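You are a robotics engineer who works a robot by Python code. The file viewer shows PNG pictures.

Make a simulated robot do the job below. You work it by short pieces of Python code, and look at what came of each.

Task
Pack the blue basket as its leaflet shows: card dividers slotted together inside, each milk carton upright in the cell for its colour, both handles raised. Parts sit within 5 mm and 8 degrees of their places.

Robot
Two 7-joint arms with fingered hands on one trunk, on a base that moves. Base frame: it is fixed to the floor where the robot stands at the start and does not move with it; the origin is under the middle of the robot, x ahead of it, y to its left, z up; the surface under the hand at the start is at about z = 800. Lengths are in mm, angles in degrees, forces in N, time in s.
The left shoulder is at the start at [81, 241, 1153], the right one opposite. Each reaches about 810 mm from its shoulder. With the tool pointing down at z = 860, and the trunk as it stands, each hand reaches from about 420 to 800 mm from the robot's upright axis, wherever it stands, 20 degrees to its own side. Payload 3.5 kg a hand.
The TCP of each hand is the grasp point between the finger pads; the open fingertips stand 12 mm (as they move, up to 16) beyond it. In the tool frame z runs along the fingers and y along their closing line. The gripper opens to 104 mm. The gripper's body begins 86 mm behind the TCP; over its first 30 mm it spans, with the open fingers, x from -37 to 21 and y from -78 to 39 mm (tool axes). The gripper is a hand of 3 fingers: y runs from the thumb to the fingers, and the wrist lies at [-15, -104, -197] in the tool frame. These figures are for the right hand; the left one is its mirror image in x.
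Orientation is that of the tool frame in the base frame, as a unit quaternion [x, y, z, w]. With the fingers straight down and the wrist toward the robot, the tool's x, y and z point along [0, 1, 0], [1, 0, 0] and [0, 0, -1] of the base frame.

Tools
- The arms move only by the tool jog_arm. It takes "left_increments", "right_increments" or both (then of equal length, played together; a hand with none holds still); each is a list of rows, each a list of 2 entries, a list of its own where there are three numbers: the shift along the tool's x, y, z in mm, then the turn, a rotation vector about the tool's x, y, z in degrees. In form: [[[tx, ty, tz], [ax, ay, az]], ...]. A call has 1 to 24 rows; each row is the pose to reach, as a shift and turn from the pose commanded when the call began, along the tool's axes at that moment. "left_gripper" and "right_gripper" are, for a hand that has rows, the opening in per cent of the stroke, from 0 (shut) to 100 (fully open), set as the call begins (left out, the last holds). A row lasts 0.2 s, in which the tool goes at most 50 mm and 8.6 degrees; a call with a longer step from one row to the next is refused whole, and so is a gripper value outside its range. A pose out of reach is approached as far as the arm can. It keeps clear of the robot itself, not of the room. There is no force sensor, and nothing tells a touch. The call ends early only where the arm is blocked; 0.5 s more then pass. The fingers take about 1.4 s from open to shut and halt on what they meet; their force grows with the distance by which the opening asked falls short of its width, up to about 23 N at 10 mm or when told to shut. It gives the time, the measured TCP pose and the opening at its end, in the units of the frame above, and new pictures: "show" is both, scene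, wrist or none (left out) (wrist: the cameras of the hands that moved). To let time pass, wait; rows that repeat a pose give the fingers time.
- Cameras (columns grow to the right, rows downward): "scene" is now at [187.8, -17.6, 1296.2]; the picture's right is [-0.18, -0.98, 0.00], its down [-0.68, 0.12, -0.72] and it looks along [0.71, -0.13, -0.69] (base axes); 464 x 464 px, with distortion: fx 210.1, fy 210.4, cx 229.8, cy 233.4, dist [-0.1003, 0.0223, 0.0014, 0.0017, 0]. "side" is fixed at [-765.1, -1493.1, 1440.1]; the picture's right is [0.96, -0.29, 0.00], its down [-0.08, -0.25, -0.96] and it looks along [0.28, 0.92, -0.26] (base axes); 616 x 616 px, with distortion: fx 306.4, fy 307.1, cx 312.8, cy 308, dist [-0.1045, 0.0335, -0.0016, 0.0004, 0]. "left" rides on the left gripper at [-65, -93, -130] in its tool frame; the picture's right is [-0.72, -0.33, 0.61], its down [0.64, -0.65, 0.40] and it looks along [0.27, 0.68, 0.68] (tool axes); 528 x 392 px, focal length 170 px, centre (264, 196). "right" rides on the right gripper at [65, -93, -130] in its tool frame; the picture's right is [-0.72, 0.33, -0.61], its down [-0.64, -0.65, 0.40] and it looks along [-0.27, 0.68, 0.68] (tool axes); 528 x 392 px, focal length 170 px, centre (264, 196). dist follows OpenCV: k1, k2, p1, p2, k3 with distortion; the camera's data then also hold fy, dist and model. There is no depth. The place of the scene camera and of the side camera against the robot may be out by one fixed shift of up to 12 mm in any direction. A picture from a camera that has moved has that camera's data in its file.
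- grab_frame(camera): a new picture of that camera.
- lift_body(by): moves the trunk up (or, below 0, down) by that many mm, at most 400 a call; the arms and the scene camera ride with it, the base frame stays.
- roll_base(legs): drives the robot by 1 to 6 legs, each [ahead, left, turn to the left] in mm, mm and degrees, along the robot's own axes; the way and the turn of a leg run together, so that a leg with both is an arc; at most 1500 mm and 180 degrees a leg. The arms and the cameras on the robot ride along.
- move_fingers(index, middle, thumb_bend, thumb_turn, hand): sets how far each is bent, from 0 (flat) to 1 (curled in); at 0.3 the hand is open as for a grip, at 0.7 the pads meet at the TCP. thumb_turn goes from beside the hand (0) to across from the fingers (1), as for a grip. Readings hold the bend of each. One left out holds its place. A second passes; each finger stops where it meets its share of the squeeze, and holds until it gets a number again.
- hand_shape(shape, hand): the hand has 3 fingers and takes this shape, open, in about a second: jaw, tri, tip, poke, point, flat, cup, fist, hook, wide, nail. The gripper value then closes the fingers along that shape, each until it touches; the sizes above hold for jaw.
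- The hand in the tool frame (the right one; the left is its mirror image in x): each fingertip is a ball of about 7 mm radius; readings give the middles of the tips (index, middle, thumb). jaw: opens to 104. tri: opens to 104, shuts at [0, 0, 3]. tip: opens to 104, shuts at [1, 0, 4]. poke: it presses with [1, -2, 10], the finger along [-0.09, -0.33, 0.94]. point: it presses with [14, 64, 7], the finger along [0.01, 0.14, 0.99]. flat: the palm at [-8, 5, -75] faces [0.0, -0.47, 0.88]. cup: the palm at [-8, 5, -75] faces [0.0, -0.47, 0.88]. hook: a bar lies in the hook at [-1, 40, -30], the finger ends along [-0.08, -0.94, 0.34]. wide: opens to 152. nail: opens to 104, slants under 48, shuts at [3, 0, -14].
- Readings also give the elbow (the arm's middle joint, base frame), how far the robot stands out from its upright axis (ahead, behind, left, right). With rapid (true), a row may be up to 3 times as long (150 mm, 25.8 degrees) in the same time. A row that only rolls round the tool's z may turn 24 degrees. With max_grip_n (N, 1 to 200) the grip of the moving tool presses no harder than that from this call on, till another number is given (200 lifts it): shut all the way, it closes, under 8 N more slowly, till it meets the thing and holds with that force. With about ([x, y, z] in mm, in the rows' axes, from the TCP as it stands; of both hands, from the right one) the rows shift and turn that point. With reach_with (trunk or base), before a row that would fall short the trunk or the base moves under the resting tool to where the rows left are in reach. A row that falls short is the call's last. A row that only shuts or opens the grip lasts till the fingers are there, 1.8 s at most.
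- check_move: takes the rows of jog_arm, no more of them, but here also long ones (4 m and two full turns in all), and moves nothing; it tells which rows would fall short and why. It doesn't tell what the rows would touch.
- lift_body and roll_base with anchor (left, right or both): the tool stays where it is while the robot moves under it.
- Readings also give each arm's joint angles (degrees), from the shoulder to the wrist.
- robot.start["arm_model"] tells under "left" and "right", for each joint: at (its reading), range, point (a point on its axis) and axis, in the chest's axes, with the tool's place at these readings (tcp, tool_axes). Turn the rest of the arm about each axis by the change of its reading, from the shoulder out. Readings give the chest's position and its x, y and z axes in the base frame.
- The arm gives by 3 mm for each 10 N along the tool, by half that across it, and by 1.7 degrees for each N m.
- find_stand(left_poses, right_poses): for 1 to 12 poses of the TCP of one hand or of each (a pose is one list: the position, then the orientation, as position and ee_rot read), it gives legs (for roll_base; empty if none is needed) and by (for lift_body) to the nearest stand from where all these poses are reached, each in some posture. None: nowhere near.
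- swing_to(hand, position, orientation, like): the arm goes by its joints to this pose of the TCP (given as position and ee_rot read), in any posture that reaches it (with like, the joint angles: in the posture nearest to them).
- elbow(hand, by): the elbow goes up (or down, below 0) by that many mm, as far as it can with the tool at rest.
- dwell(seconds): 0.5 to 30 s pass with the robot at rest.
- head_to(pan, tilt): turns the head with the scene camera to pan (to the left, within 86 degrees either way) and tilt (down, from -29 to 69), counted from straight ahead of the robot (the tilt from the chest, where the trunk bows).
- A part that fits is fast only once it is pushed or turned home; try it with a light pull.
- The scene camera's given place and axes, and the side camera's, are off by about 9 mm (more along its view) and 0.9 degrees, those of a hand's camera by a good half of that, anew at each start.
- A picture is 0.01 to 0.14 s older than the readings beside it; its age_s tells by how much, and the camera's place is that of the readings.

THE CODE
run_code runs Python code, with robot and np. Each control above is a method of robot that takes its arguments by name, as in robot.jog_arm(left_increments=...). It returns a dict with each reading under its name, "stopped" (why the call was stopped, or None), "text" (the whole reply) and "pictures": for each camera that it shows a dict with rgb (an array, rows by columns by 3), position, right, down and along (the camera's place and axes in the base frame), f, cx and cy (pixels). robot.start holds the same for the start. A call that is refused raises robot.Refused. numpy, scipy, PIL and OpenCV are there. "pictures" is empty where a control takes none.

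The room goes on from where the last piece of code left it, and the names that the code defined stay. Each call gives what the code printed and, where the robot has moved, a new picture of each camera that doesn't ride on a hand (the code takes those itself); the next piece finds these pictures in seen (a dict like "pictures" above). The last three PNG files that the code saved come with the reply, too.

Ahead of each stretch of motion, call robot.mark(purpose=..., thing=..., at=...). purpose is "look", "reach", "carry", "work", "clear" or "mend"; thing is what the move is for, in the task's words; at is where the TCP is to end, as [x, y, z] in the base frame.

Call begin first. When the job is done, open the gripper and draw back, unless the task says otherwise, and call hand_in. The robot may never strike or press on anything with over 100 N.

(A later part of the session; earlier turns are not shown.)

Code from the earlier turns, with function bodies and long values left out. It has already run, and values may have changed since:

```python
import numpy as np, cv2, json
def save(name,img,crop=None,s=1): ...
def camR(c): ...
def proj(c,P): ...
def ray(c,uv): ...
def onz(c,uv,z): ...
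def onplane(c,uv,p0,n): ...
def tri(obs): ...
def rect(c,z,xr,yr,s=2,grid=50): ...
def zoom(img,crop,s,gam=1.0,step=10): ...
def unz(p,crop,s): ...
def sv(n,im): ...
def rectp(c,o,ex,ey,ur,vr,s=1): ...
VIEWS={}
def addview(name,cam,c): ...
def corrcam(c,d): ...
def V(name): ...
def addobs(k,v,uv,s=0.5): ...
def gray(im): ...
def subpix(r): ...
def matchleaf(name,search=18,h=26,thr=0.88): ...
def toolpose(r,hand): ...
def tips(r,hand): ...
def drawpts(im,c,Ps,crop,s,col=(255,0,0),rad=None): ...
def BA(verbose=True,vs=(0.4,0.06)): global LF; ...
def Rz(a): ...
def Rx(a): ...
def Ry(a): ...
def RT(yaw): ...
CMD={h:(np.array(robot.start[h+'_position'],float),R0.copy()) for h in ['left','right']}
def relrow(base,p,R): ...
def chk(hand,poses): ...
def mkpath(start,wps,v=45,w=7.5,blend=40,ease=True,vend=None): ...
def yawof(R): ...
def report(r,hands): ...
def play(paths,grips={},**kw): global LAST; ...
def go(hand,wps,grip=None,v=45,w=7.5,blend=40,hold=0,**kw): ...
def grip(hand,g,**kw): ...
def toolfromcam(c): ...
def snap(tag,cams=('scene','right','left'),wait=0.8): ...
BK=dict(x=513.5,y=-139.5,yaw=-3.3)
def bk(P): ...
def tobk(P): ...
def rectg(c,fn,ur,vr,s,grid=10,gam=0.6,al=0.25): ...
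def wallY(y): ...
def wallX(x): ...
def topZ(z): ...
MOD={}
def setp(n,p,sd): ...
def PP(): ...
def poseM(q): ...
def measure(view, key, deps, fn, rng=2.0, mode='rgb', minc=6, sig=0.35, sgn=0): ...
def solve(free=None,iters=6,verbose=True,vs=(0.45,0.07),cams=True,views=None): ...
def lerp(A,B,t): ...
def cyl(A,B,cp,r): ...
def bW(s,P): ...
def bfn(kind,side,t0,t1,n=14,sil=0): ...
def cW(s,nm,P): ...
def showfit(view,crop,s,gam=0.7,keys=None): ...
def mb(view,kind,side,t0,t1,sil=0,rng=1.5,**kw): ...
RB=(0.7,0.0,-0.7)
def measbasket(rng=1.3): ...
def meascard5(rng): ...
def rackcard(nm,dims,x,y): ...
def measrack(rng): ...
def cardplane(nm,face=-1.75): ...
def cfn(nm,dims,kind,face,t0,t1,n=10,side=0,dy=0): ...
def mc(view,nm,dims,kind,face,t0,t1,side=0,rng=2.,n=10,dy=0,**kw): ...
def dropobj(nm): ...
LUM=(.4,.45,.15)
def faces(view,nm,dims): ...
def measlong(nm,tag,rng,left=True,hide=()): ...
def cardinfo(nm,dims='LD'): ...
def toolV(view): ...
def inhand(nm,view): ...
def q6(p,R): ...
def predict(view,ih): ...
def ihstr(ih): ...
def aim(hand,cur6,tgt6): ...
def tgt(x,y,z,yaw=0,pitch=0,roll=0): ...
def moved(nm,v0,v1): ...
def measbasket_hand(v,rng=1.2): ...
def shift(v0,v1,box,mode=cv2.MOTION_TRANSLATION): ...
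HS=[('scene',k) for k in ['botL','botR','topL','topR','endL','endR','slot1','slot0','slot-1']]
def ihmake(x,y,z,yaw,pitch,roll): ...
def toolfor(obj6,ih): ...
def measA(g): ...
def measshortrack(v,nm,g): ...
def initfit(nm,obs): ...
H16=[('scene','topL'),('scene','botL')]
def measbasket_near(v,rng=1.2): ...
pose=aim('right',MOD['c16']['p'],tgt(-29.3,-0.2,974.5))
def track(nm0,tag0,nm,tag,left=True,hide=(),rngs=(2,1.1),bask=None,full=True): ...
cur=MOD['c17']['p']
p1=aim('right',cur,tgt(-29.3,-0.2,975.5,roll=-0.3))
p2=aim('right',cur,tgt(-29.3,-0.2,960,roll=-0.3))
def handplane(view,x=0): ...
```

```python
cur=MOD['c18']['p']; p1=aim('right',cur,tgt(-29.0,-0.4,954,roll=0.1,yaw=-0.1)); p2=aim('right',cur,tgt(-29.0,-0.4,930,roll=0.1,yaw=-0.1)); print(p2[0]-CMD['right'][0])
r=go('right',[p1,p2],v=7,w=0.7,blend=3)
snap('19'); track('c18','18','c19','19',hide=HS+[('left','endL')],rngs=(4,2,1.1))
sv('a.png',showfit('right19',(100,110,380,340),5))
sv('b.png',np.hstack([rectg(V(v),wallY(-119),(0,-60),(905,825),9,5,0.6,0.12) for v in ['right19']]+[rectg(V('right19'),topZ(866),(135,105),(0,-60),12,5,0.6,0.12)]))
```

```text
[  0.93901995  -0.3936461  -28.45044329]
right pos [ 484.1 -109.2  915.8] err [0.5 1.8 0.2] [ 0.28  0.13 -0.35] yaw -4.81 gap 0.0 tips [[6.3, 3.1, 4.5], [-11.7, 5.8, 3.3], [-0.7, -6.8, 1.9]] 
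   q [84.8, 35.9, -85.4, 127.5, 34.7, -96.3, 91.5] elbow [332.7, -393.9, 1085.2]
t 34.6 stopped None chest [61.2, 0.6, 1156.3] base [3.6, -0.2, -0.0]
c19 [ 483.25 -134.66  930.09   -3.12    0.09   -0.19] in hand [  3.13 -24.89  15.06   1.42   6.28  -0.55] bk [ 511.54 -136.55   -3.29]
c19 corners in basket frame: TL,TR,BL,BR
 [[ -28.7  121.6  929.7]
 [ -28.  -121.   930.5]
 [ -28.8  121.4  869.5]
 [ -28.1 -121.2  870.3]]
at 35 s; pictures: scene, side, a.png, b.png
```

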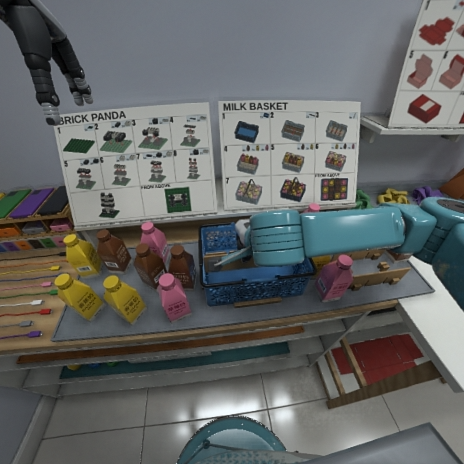

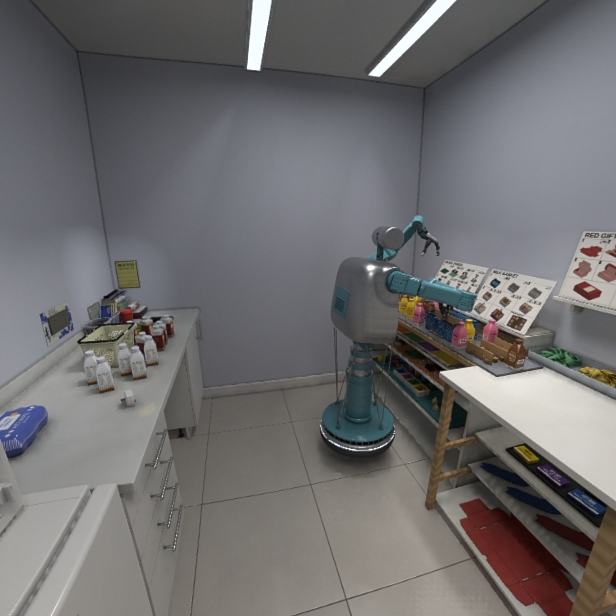

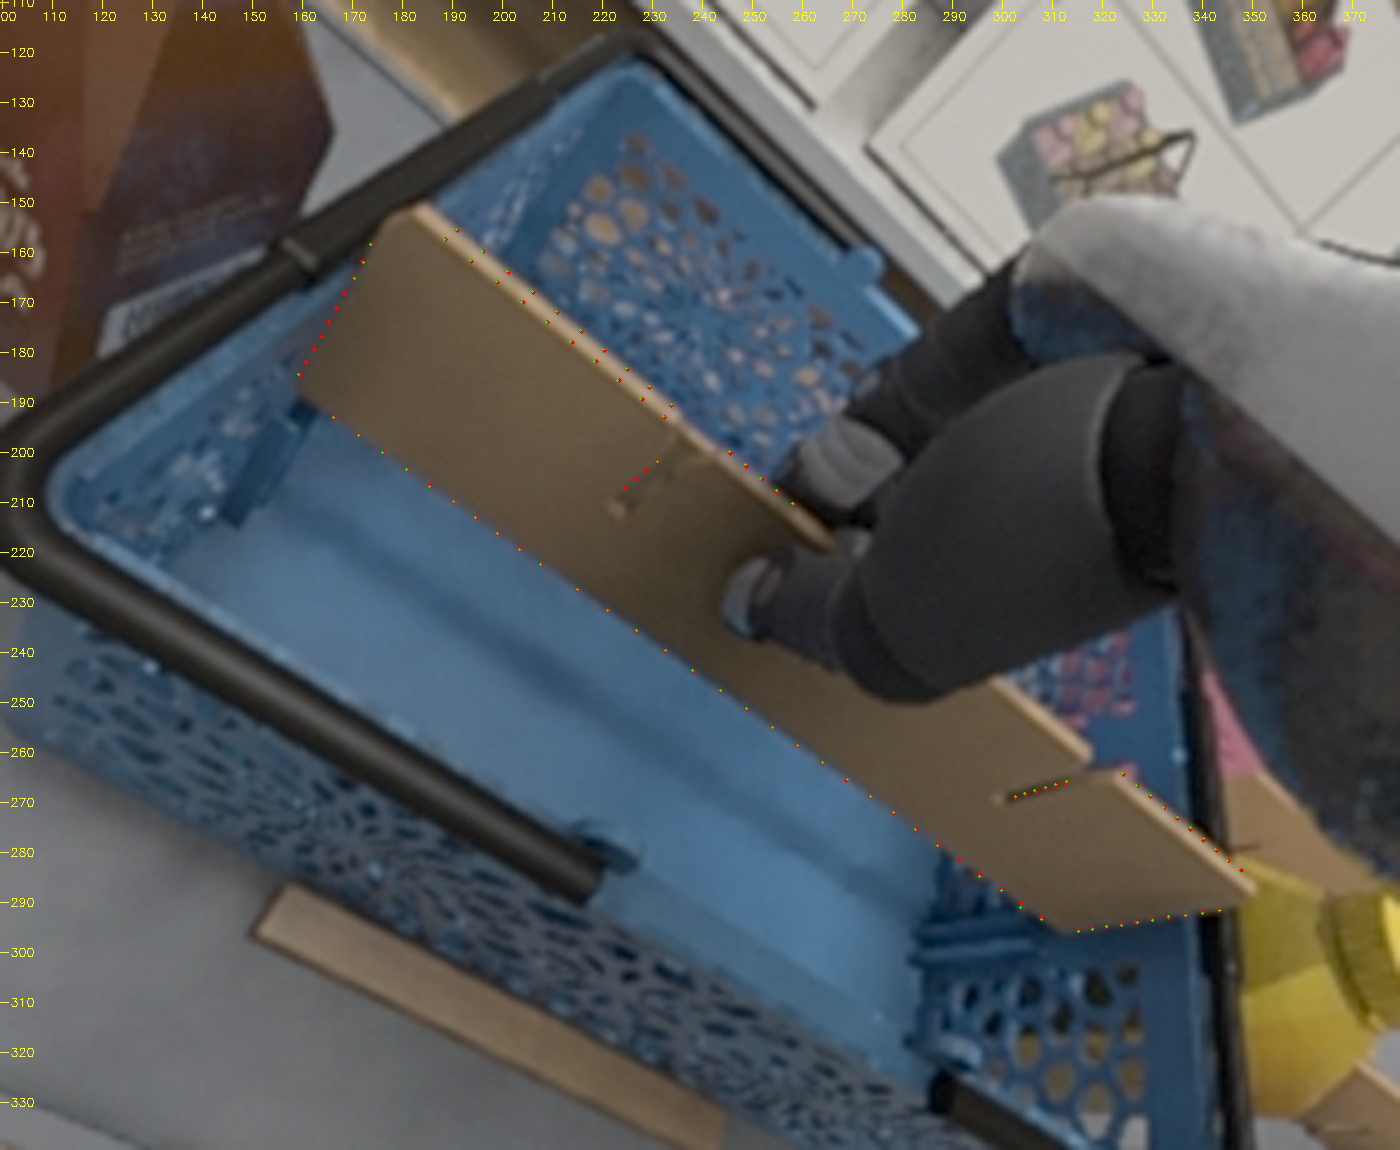

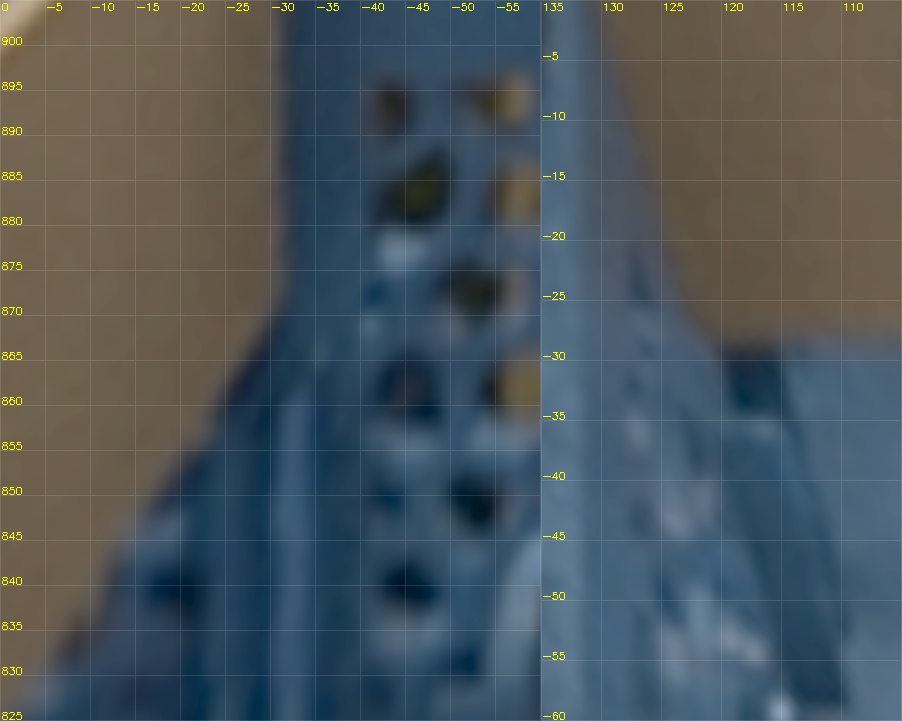

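```python
p,R=CMD['right']
r=go('right',[(p+[-0.3,-0.2,-28],R)],v=7)
snap('20',('right',),0.4)
def quick(nm0,tag0,nm,tag,hide):
    setp(nm,moved(nm0,'right'+tag0,'right'+tag),[10,10,10,3,6,3])
    for c in ['scene','left']: VIEWS.setdefault(c+tag,VIEWS[c+tag0])
    for g in (4,2,1.1):
        measlong(nm,tag,g,left=False,hide=HS+hide); solve(free=[nm],cams=False,verbose=0)
    print(nm,MOD[nm]['p'].round(2),'in hand',ihstr(inhand(nm,'right'+tag))); cardinfo(nm)
quick('c19','19','c20','20',[('right','endL')])
sv('a.png',showfit('right20',(100,110,380,340),4))
if abs(MOD['c20']['p'][5])<0.9 and abs(MOD['c20']['p'][2]-902)<3:
    r=go('right',[(p+[-0.3,-0.2,-58],R)],v=8)
    snap('21',('right',),0.4); quick('c20','20','c21','21',[('right','endL'),('right','endR')])
    sv('b.png',showfit('right21',(100,110,380,340),4))
```

```text
right pos [ 482.  -109.2  887.9] err [-1.3  2.   0.3] [ 0.28  0.13 -0.35] yaw -4.81 gap 0.0 tips [[6.3, 3.1, 4.5], [-11.7, 5.8, 3.3], [-0.7, -6.8, 1.9]] 
   q [81.6, 35.9, -87.7, 126.5, 30.1, -94.4, 92.4] elbow [326.3, -395.7, 1071.1]
t 36.1 stopped None chest [61.2, 0.7, 1156.2] base [3.6, -0.2, -0.0]
c20 [ 481.11 -135.41  903.29   -3.55   -0.32   -0.36] in hand [  2.94 -24.82  14.93   1.11   5.71  -0.6 ]
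c20 corners in basket frame: TL,TR,BL,BR
 [[ -29.9  120.7  902.5]
 [ -31.  -121.9  904.1]
 [ -29.6  120.3  842.3]
 [ -30.6 -122.3  843.9]]
right pos [ 483.6 -111.2  857.9] err [ 0.3 -0.   0.3] [ 0.28  0.3  -0.35] yaw -4.81 gap 0.0 tips [[7.2, 4.3, 3.8], [-11.7, 5.8, 3.3], [-0.7, -6.8, 1.9]] 
   q [78.1, 36.0, -89.8, 124.3, 25.4, -91.4, 92.9] elbow [326.1, -394.6, 1057.9]
t 37.8 stopped None chest [61.1, 0.7, 1156.2] base [3.6, -0.2, -0.0]
c21 [ 482.72 -135.74  872.15   -4.19   -1.96   -1.06] in hand [  3.1  -24.65  14.64   0.45   4.    -1.39]
c21 corners in basket frame: TL,TR,BL,BR
 [[ -26.8  120.4  869.9]
 [ -30.8 -122.1  874.4]
 [ -24.8  119.3  809.8]
 [ -28.7 -123.3  814.2]]
at 38 s; pictures: scene, side, a.png, b.png
```

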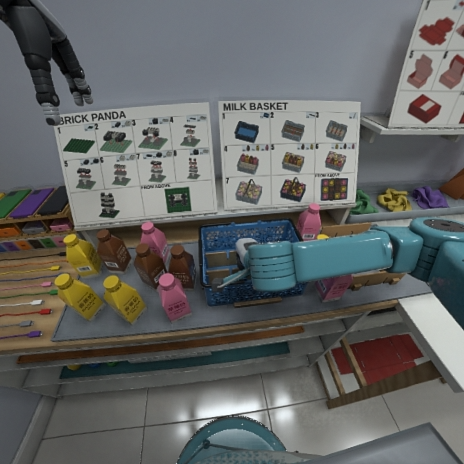

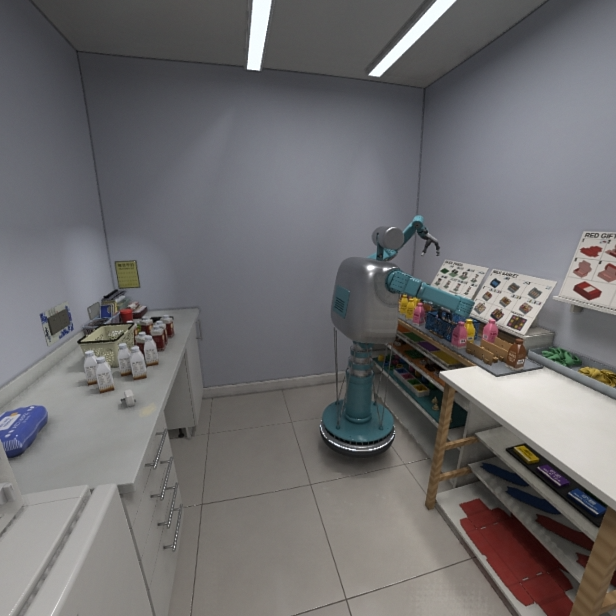

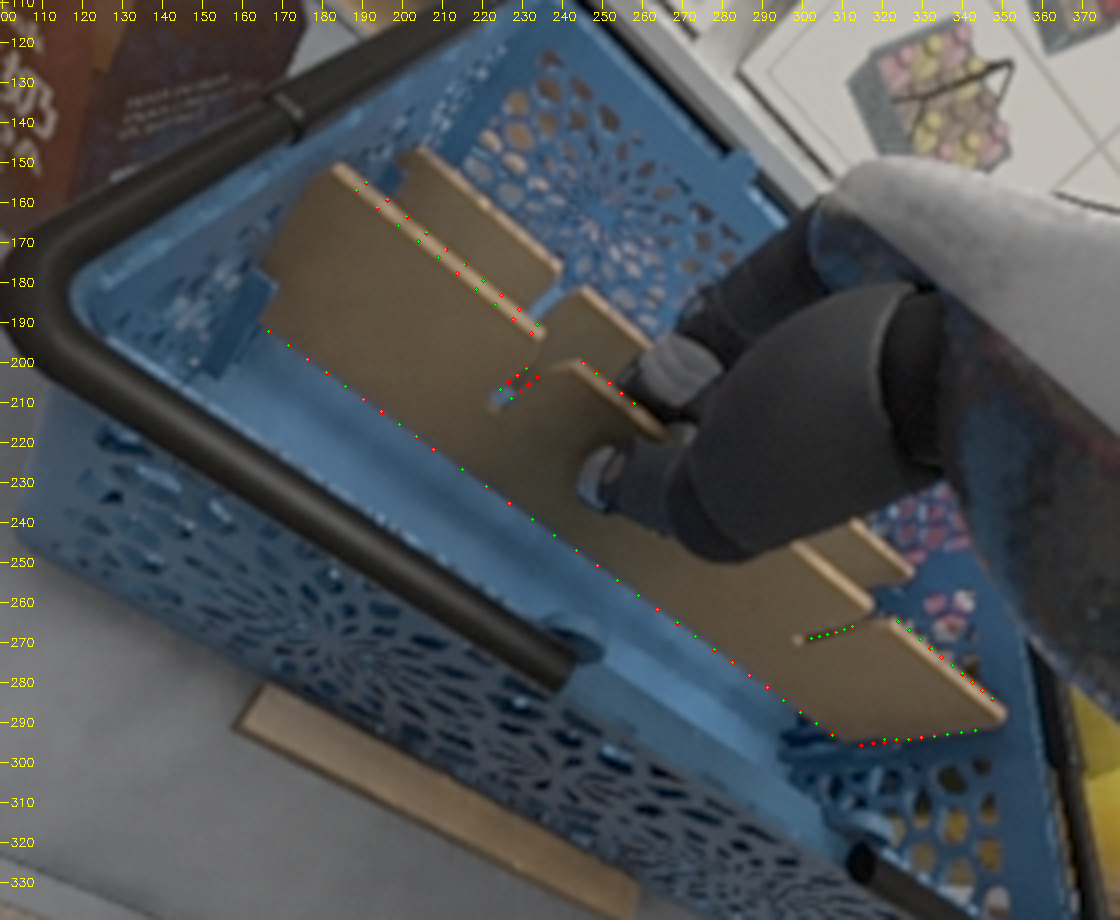

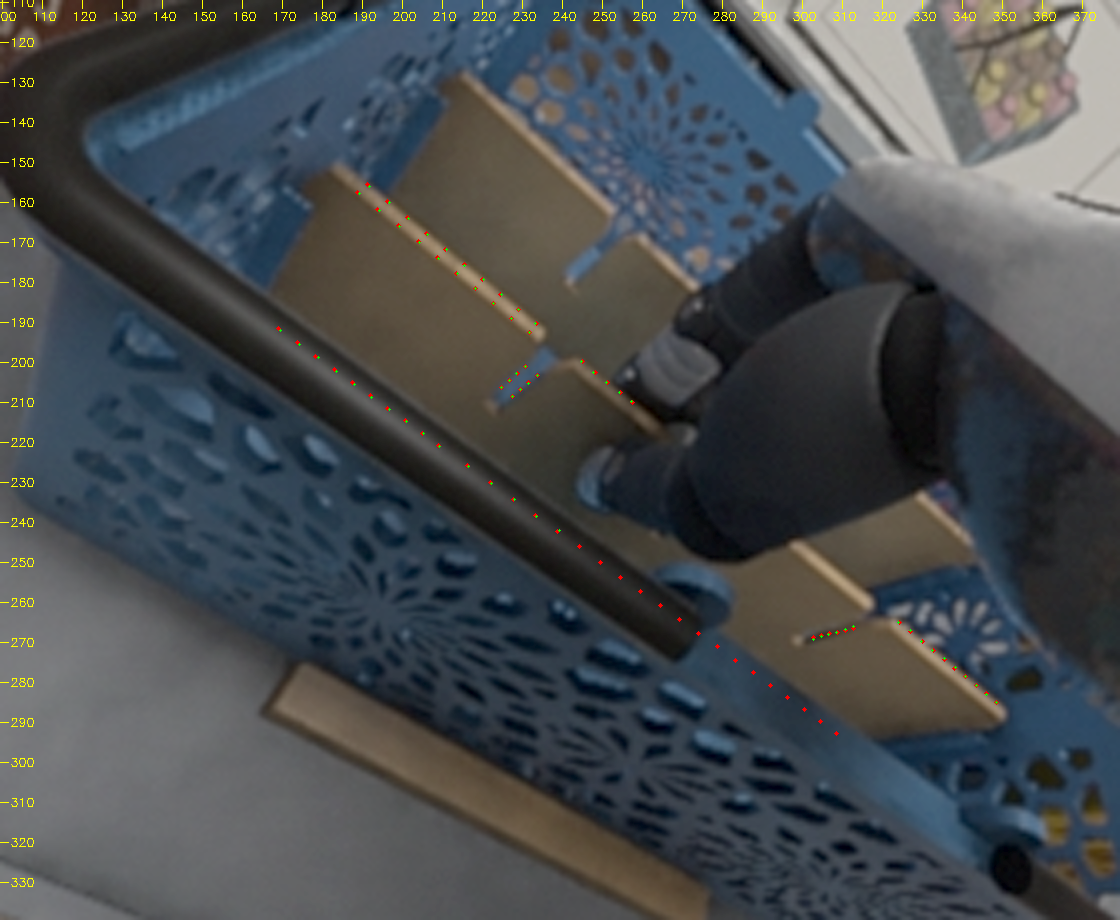

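```python
dropobj('c21')
IHS=ihmake(1.3,-1.0,13.5,0,4.5,0)
gD1=toolfor(np.r_[MOD['D1']['p'][:2],867.5,-3.27,0,0],IHS); print(gD1[0])
p,R=CMD['right']
robot.mark(purpose='clear',thing='second long card divider',at=(p+[0,0,130]).round().tolist())
path=[(p+[0,0,-1],R)]*2
r=play({'right':path+mkpath(path[-1],[(p+[0,0,62],R)],v=30)},{'right':18})
snap('22',('right',),0.5)
robot.mark(purpose='reach',thing='first cross card divider',at=gD1[0].round().tolist())
r=go('right',[(p+[-5,-10,135],R),(gD1[0]+[3,15,135],gD1[1]),(gD1[0]+[0,0,30],gD1[1])],v=46,blend=50)
snap('23',('scene','right','left'))
sv('a.png',zoom(VIEWS['right22']['rgb'],(80,110,380,350),4,.7)); sv('b.png',zoom(VIEWS['right23']['rgb'],(100,110,380,350),4,.7)); sv('c.png',np.hstack([zoom(VIEWS['scene23']['rgb'],(190,200,325,300),6,.7),zoom(VIEWS['left23']['rgb'],(390,160,528,290),6,.7)[:600]]))
```

```text
[ 403.2109295  -460.95211664  853.93961917]
right pos [ 482.9 -109.7  919.4] err [-0.4  1.5 -0.2] [-0.15  0.24  0.2 ] yaw -4.22 gap 19.9 tips [[6.8, 16.5, 4.0], [-10.9, 15.9, 4.0], [-0.1, -16.7, 2.6]] 
   q [85.1, 36.0, -84.7, 127.9, 35.3, -96.8, 90.6] elbow [332.8, -395.2, 1088.2]
t 39.5 stopped None chest [61.3, 0.7, 1155.9] base [3.6, -0.2, -0.0]
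right pos [ 400.1 -461.7  885.7] err [-3.1 -0.7  1.8] [-0.02  0.12 -0.14] yaw -3.41 gap 19.9 tips [[6.8, 16.5, 4.0], [-10.9, 15.9, 4.0], [-0.1, -16.7, 2.6]] 
   q [78.6, 106.3, -90.5, 126.3, 52.9, -34.7, 43.9] elbow [26.2, -536.8, 1171.9]
t 42.7 stopped None chest [61.1, 0.7, 1156.4] base [3.6, -0.2, -0.0]
at 43 s; pictures: scene, side, a.png, b.png, c.png
```

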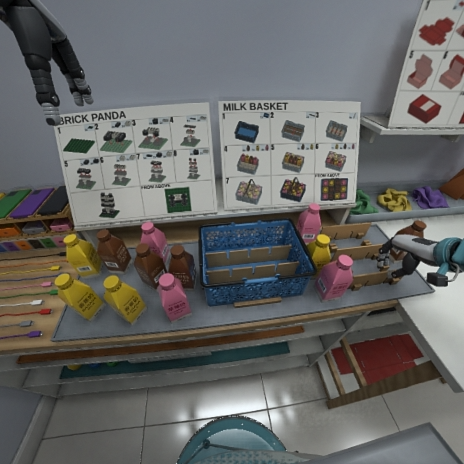

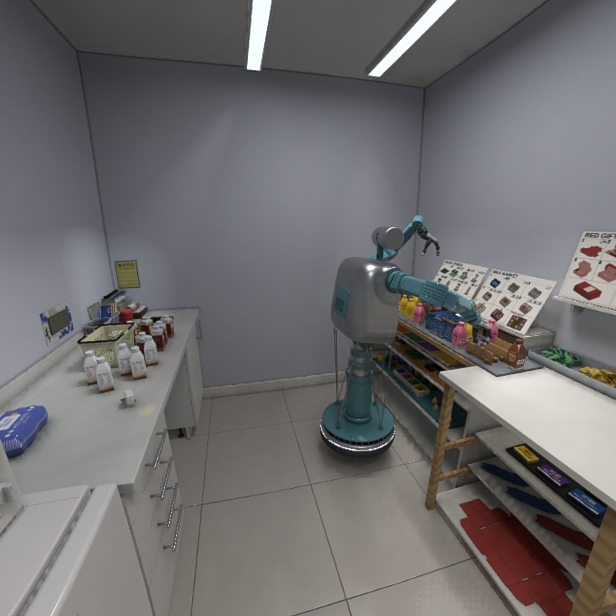

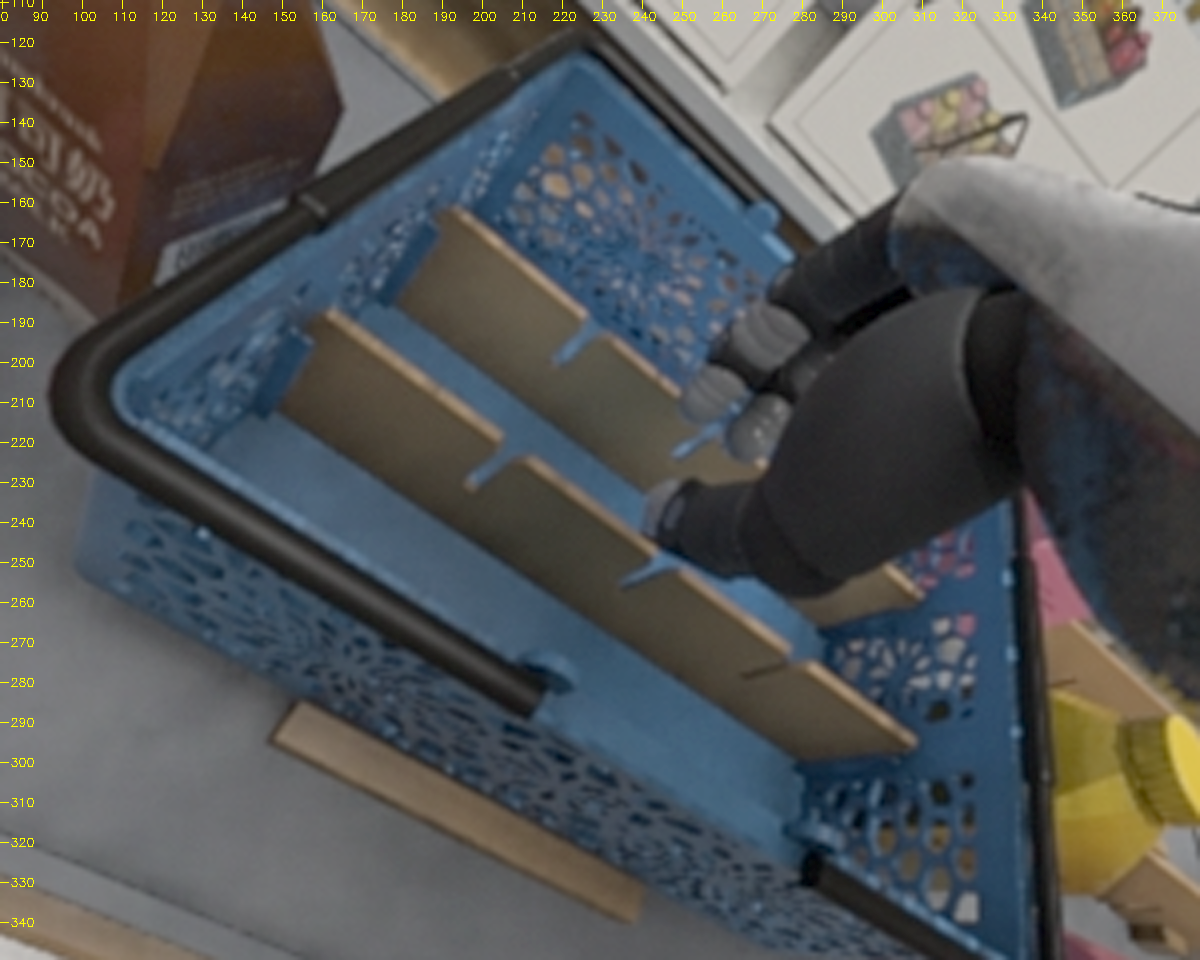

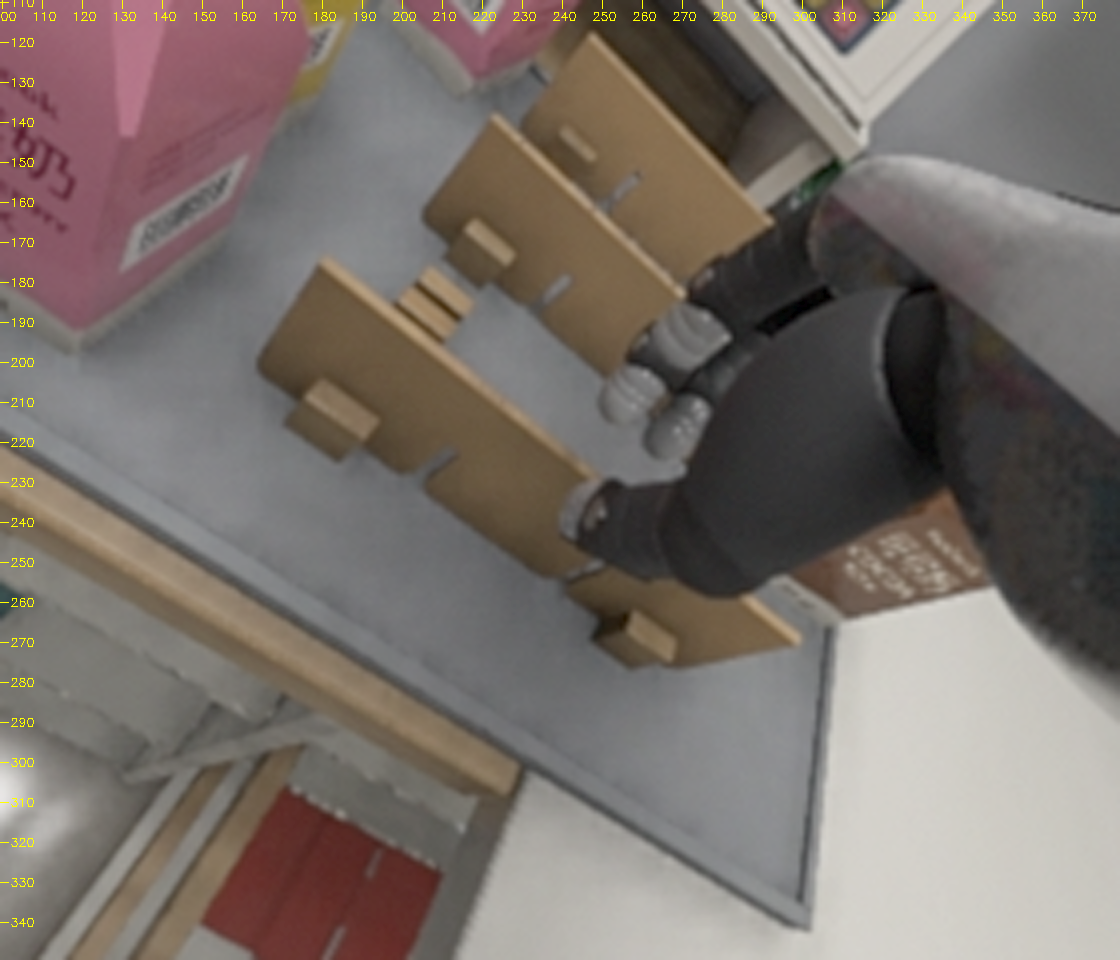

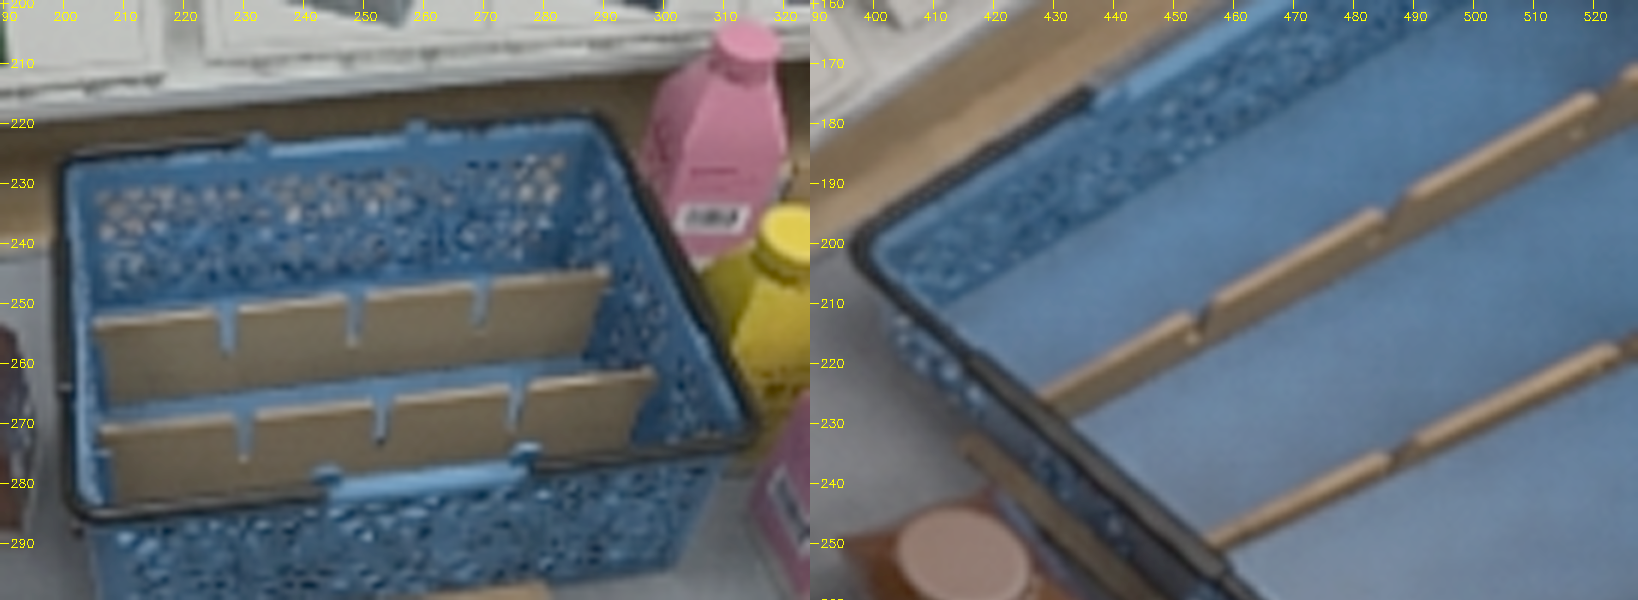

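```python
for v in ['right22','right23','scene23','left23']: matchleaf(v,search=6,thr=0.93)
setp('A2',MOD['A']['p'],[3,3,3,1,2,1]); setp('B',tgt(-29.5,-0.5,873.5),[3,3,3,1,2,1])
BR=(-0.7,0,0.7)
def measAB(g):
    for nm in ['A2','B']:
        dropobj(nm); v='right22'
        for t in [(66,112),(36,52)]+([(-112,-66),(-52,-8)] if nm=='B' else []):
            mc(v,nm,'LD','top',1,*t,rng=g); mc(v,nm,'LD','top',-1,*t,rng=1.1,mode=LUM)
        mc(v,nm,'LD','bot',-1,*((-108,108) if nm=='B' else (20,108)),rng=g,n=20)
        if nm=='B': mc(v,nm,'LD','slot',-1,10,25,side=-1,rng=1.2,mode='dark',n=6,minc=4)
        for s_ in (1,0):
            for dy in (1,-1): mc(v,nm,'LD','slot',-1,12,22,side=s_,dy=dy,rng=1.2,n=4)
        v='scene23'
        for t in [(66,112),(8,50),(-50,-8),(-112,-66)]: mc(v,nm,'LD','top',1,*t,rng=1.2,mode=RB,sig=.5)
        for s_ in (1,0,-1):
            for dy in (1,-1): mc(v,nm,'LD','slot',-1,10,22,side=s_,dy=dy,rng=1.0,n=4,mode=RB,sig=.7)
        v='left23'
        for t in [(66,105),(8,50)]+([(-50,-8)] if nm=='A2' else []): mc(v,nm,'LD','top',1,*t,rng=g); mc(v,nm,'LD','bot',-1,*t,rng=g)
def measshort(nm,tag,g,cams=('right',),hide=()):
    dropobj(nm)
    for cam in cams:
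        v=cam+tag; c,f,ef=faces(v,nm,'SD')
        def M(name,*a,**k):
            if (cam,name) not in hide: mc(v,nm,'SD',*a,**k)
        if cam=='right':
            M('topL','top',-f,25,82,rng=g); M('topn','top',f,25,82,rng=1.1,mode=LUM); M('topR','top',-f,-84,-66,rng=g,n=5)
            M('botL','bot',f,38,82,rng=g); M('botM','bot',f,-22,22,rng=g); M('botR','bot',f,-82,-38,rng=g)
            M('endL','end',ef[1],5,50,side=1,rng=g); M('endR','end',ef[-1],5,50,side=-1,rng=g)
            for dy in (1,-1): M('slotL','slot',f,36,48,side=.5,dy=dy,rng=1.2,n=4)
        if cam=='left':
            M('topL','top',-f,30,82,rng=g); M('topR','top',-f,-82,-30,rng=g)
            M('botL','bot',f,38,82,rng=g); M('botM','bot',f,-22,22,rng=g); M('botR','bot',f,-82,-38,rng=g)
            M('endL','end',ef[1],5,50,side=1,rng=g); M('endR','end',ef[-1],5,50,side=-1,rng=g)
        if cam=='scene':
            M('topL','top',-f,30,82,rng=g,sig=.5); M('topR','top',-f,-82,-30,rng=g,sig=.5)
            M('botL','bot',f,38,82,rng=g,sig=.5); M('botM','bot',f,-22,22,rng=g,sig=.5); M('botR','bot',f,-82,-38,rng=g,sig=.5)
            M('endL','end',ef[1],5,50,side=1,rng=g,sig=.5)
setp('D1b',MOD['D1']['p'],[3,3,1,1,2,.05])
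for g in (2.5,1.1):
    measAB(g); measshort('D1b','23',g,hide=[('right','botL'),('right','botR')]); solve(verbose=0,iters=3)
for k in ['bk','A2','B','D1b','LD','SD']: print(k,MOD[k]['p'].round(2))
cardinfo('A2'); cardinfo('B'); print(toolV('right23')[0],CMD['right'][0])
print(shift('scene14','scene23',(196,285,240,310)),shift('scene14','scene23',(280,278,312,297)),shift('scene14','scene23',(140,240,195,320)),shift('left14','left23',(392,180,440,215)),shift('left14','left23',(390,240,436,280)))
sv('a.png',showfit('right22',(110,140,340,320),6)); sv('b.png',showfit('right23',(140,150,320,300),6))
```

```text
bk [ 511.63 -136.7    -3.28]
A2 [ 535.63 -137.51  878.73   -3.48   -3.83   -0.73]
B [ 479.67 -134.53  877.75   -2.66   -3.08    1.2 ]
D1b [ 403.86 -461.67  864.78   -4.34   -1.04    0.02]
LD [121.4   60.43   1.75  59.06]
SD [86.9  59.79  1.69 58.95]
A2 corners in basket frame: TL,TR,BL,BR
 [[  24.5  121.9  877.2]
 [  23.5 -120.8  880.3]
 [  28.6  121.2  816.9]
 [  27.5 -121.6  820. ]]
B corners in basket frame: TL,TR,BL,BR
 [[ -33.5  121.7  880.3]
 [ -30.6 -121.   875.2]
 [ -30.3  123.   820. ]
 [ -27.3 -119.7  814.9]]
[ 399.94398294 -461.66891052  884.57995686] [ 403.2109295  -460.95211664  883.93961917]
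[-0.35  0.06  0.98] [-0.4  -0.02  0.94] [ 0.04 -0.01  1.  ] [-0.17  0.12  0.99] [ 0.02 -0.06  1.  ]
at 43 s; pictures: a.png, b.png
```

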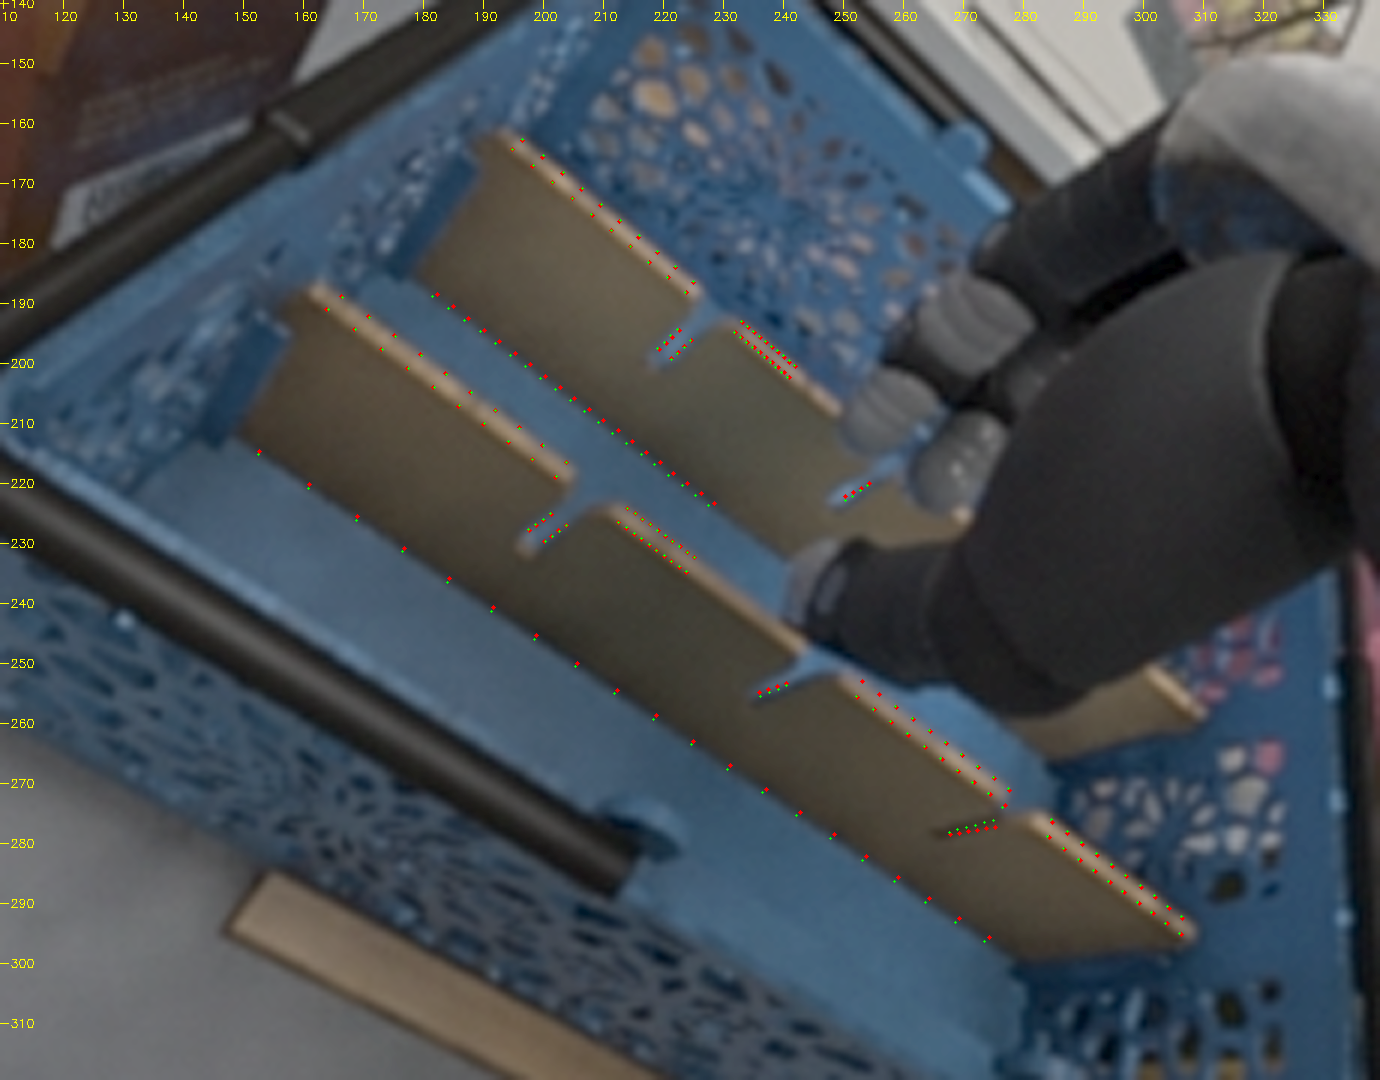

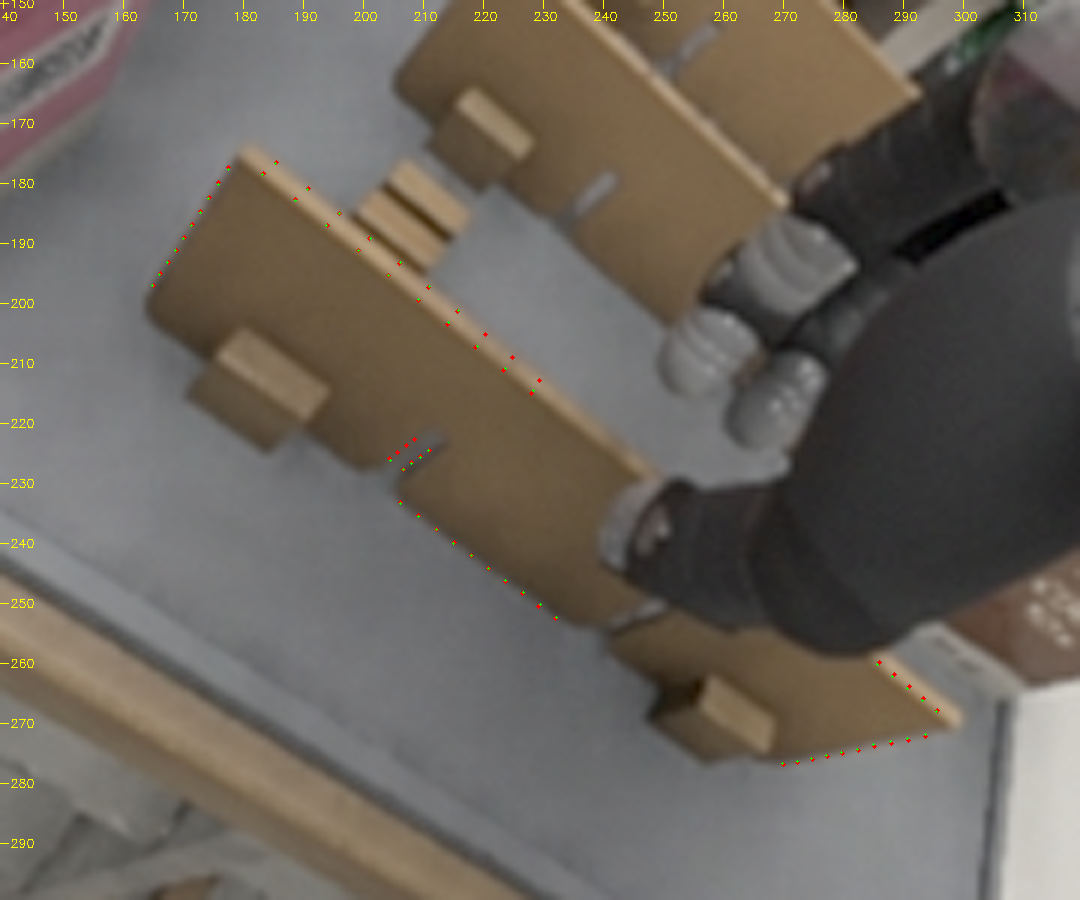

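```python
for nm in ['A2','B','D1b']: dropobj(nm)
solve(verbose=0,iters=3); BK.update(x=MOD['bk']['p'][0],y=MOD['bk']['p'][1],yaw=MOD['bk']['p'][2])
setp('A2',tgt(29.5,0,873.5),[1.5,2,1.5,.4,1,.3]); setp('B',tgt(-29.5,0,873.5),[1.5,2,1.5,.4,1,.3]); setp('D1b',MOD['D1']['p'],[3,3,1,1,2,.05])
sv('c.png',np.hstack([drawpts(zoom(VIEWS[v]['rgb'],cr,s,.7),V(v),np.vstack([cW(PP(),nm,[[f*1.75,y,z] for y in np.arange(-118,119,14.75) for f,z in [(1,0),(-1,-60)]]) for nm in ['A2','B']]),cr,s) for v,cr,s in [('scene23',(195,225,315,305),8),('left23',(420,160,528,267),6)]][i][:640] for i in range(2)) if False else np.hstack([drawpts(zoom(VIEWS[v]['rgb'],cr,s,.7),V(v),np.vstack([cW(PP(),nm,[[f*1.75,y,z] for y in np.arange(-118,119,14.75) for f,z in [(1,0),(-1,-60)]]) for nm in ['A2','B']]),cr,s)[:640] for v,cr,s in [('scene23',(195,225,315,305),8),('left23',(420,160,528,267),6)]]))
def measAB(g):
    for nm in ['A2','B']:
        dropobj(nm); v='right22'
        for t in [(66,112),(36,52)]+([(-112,-66),(-52,-8)] if nm=='B' else []):
            mc(v,nm,'LD','top',1,*t,rng=g,mode=RB); mc(v,nm,'LD','top',-1,*t,rng=1.1,mode=LUM)
        mc(v,nm,'LD','bot',-1,*((-108,108) if nm=='B' else (20,108)),rng=g,n=20)
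        if nm=='B': mc(v,nm,'LD','slot',-1,10,25,side=-1,rng=1.5,mode='dark',n=6,minc=4)
        for dy in (1,-1): mc(v,nm,'LD','slot',-1,12,22,side=1,dy=dy,rng=1.2,n=4,mode=RB)
        for s_ in (1,0):
            for dy in (1,-1): mc('scene23',nm,'LD','slot',-1,10,22,side=s_,dy=dy,rng=1.0,n=4,mode=RB,sig=.7)
        for t in [(66,105),(8,50)]: mc('left23',nm,'LD','top',1,*t,rng=1.0,mode=RB,sig=.5); mc('left23',nm,'LD','bot',-1,*t,rng=1.0,mode=RB,sig=.5)
def measshort(nm,tag,g,cams=('right',),hide=()):
    dropobj(nm)
    for cam in cams:
        v=cam+tag; c,f,ef=faces(v,nm,'SD')
        def M(name,*a,**k):
            if (cam,name) not in hide: mc(v,nm,'SD',*a,**k)
        if cam=='right':
            M('topL','top',-f,25,82,rng=g,mode=RB); M('topn','top',f,25,82,rng=1.1,mode=LUM); M('topR','top',-f,-84,-70,rng=g,n=5,mode=RB)
            M('botL','bot',f,38,82,rng=g,mode=RB); M('botM','bot',f,-22,22,rng=g,mode=RB); M('botR','bot',f,-82,-38,rng=g,mode=RB)
            M('endL','end',ef[1],5,50,side=1,rng=g); M('endR','end',ef[-1],5,50,side=-1,rng=g)
        if cam=='left':
            M('topL','top',-f,30,82,rng=g,mode=RB); M('topR','top',-f,-82,-30,rng=g,mode=RB)
            M('botL','bot',f,38,82,rng=g,mode=RB); M('botM','bot',f,-22,22,rng=g,mode=RB); M('botR','bot',f,-82,-38,rng=g,mode=RB)
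            M('endL','end',ef[1],5,50,side=1,rng=g,mode=RB); M('endR','end',ef[-1],5,50,side=-1,rng=g,mode=RB)
        if cam=='scene':
            M('topL','top',-f,30,82,rng=g,sig=.5,mode=RB); M('topR','top',-f,-82,-30,rng=g,sig=.5,mode=RB)
            M('botL','bot',f,38,82,rng=g,sig=.5,mode=RB); M('botM','bot',f,-22,22,rng=g,sig=.5,mode=RB); M('botR','bot',f,-82,-38,rng=g,sig=.5,mode=RB)
for g in (2.0,1.1):
    measAB(g); measshort('D1b','23',g+1,hide=[('right','botL'),('right','botR')]); solve(free=['A2','B','D1b'],cams=False,verbose=0)
RES=solve(verbose=0,iters=3)
for k in ['bk','A2','B','D1b','LD','SD']: print(k,MOD[k]['p'].round(2))
cardinfo('A2'); cardinfo('B'); print(toolV('right23')[0],CMD['right'][0])
for k,px in RES.items():
    if k[1][0] in ('A2','B','D1b') and abs(np.median(px))>0.3: print('  ',k,len(px),'med %.2f'%np.median(px))
sv('a.png',showfit('right22',(110,140,340,320),6))
```

```text
bk [ 511.46 -136.56   -3.29]
A2 [ 540.54 -138.25  873.11   -3.3    -0.84   -0.03]
B [ 482.47 -134.92  873.06   -3.4    -1.13    0.01]
D1b [ 403.41 -462.38  866.9    -3.11   -0.61    0.  ]
LD [121.32  60.18   1.77  59.01]
SD [87.36 59.81  1.73 59.01]
A2 corners in basket frame: TL,TR,BL,BR
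 [[  29.2  121.3  873.1]
 [  29.1 -121.3  873.2]
 [  30.1  121.3  812.9]
 [  30.  -121.4  813. ]]
B corners in basket frame: TL,TR,BL,BR
 [[ -28.8  121.3  873.1]
 [ -29.3 -121.3  873. ]
 [ -27.6  121.3  812.9]
 [ -28.1 -121.3  812.9]]
[ 399.99652667 -461.56992989  884.36307377] [ 403.2109295  -460.95211664  883.93961917]
   ('right22', ('A2', 'top', 1, 66, 0, 0)) 10 med -0.32
   ('right22', ('A2', 'top', -1, 66, 0, 0)) 10 med 0.31
   ('right22', ('A2', 'slot', -1, 12, 1, 1)) 4 med -0.43
   ('right22', ('A2', 'slot', -1, 12, 1, -1)) 4 med 0.52
   ('scene23', ('A2', 'slot', -1, 10, 1, 1)) 4 med -0.44
   ('scene23', ('A2', 'slot', -1, 10, 0, 1)) 4 med -0.76
   ('scene23', ('A2', 'slot', -1, 10, 0, -1)) 4 med 0.80
   ('right22', ('B', 'top', 1, -112, 0, 0)) 10 med -0.40
   ('scene23', ('B', 'slot', -1, 10, 0, 1)) 4 med -0.50
   ('scene23', ('B', 'slot', -1, 10, 0, -1)) 4 med 0.87
   ('left23', ('B', 'bot', -1, 66, 0, 0)) 8 med -0.30
at 43 s; pictures: c.png, a.png
```

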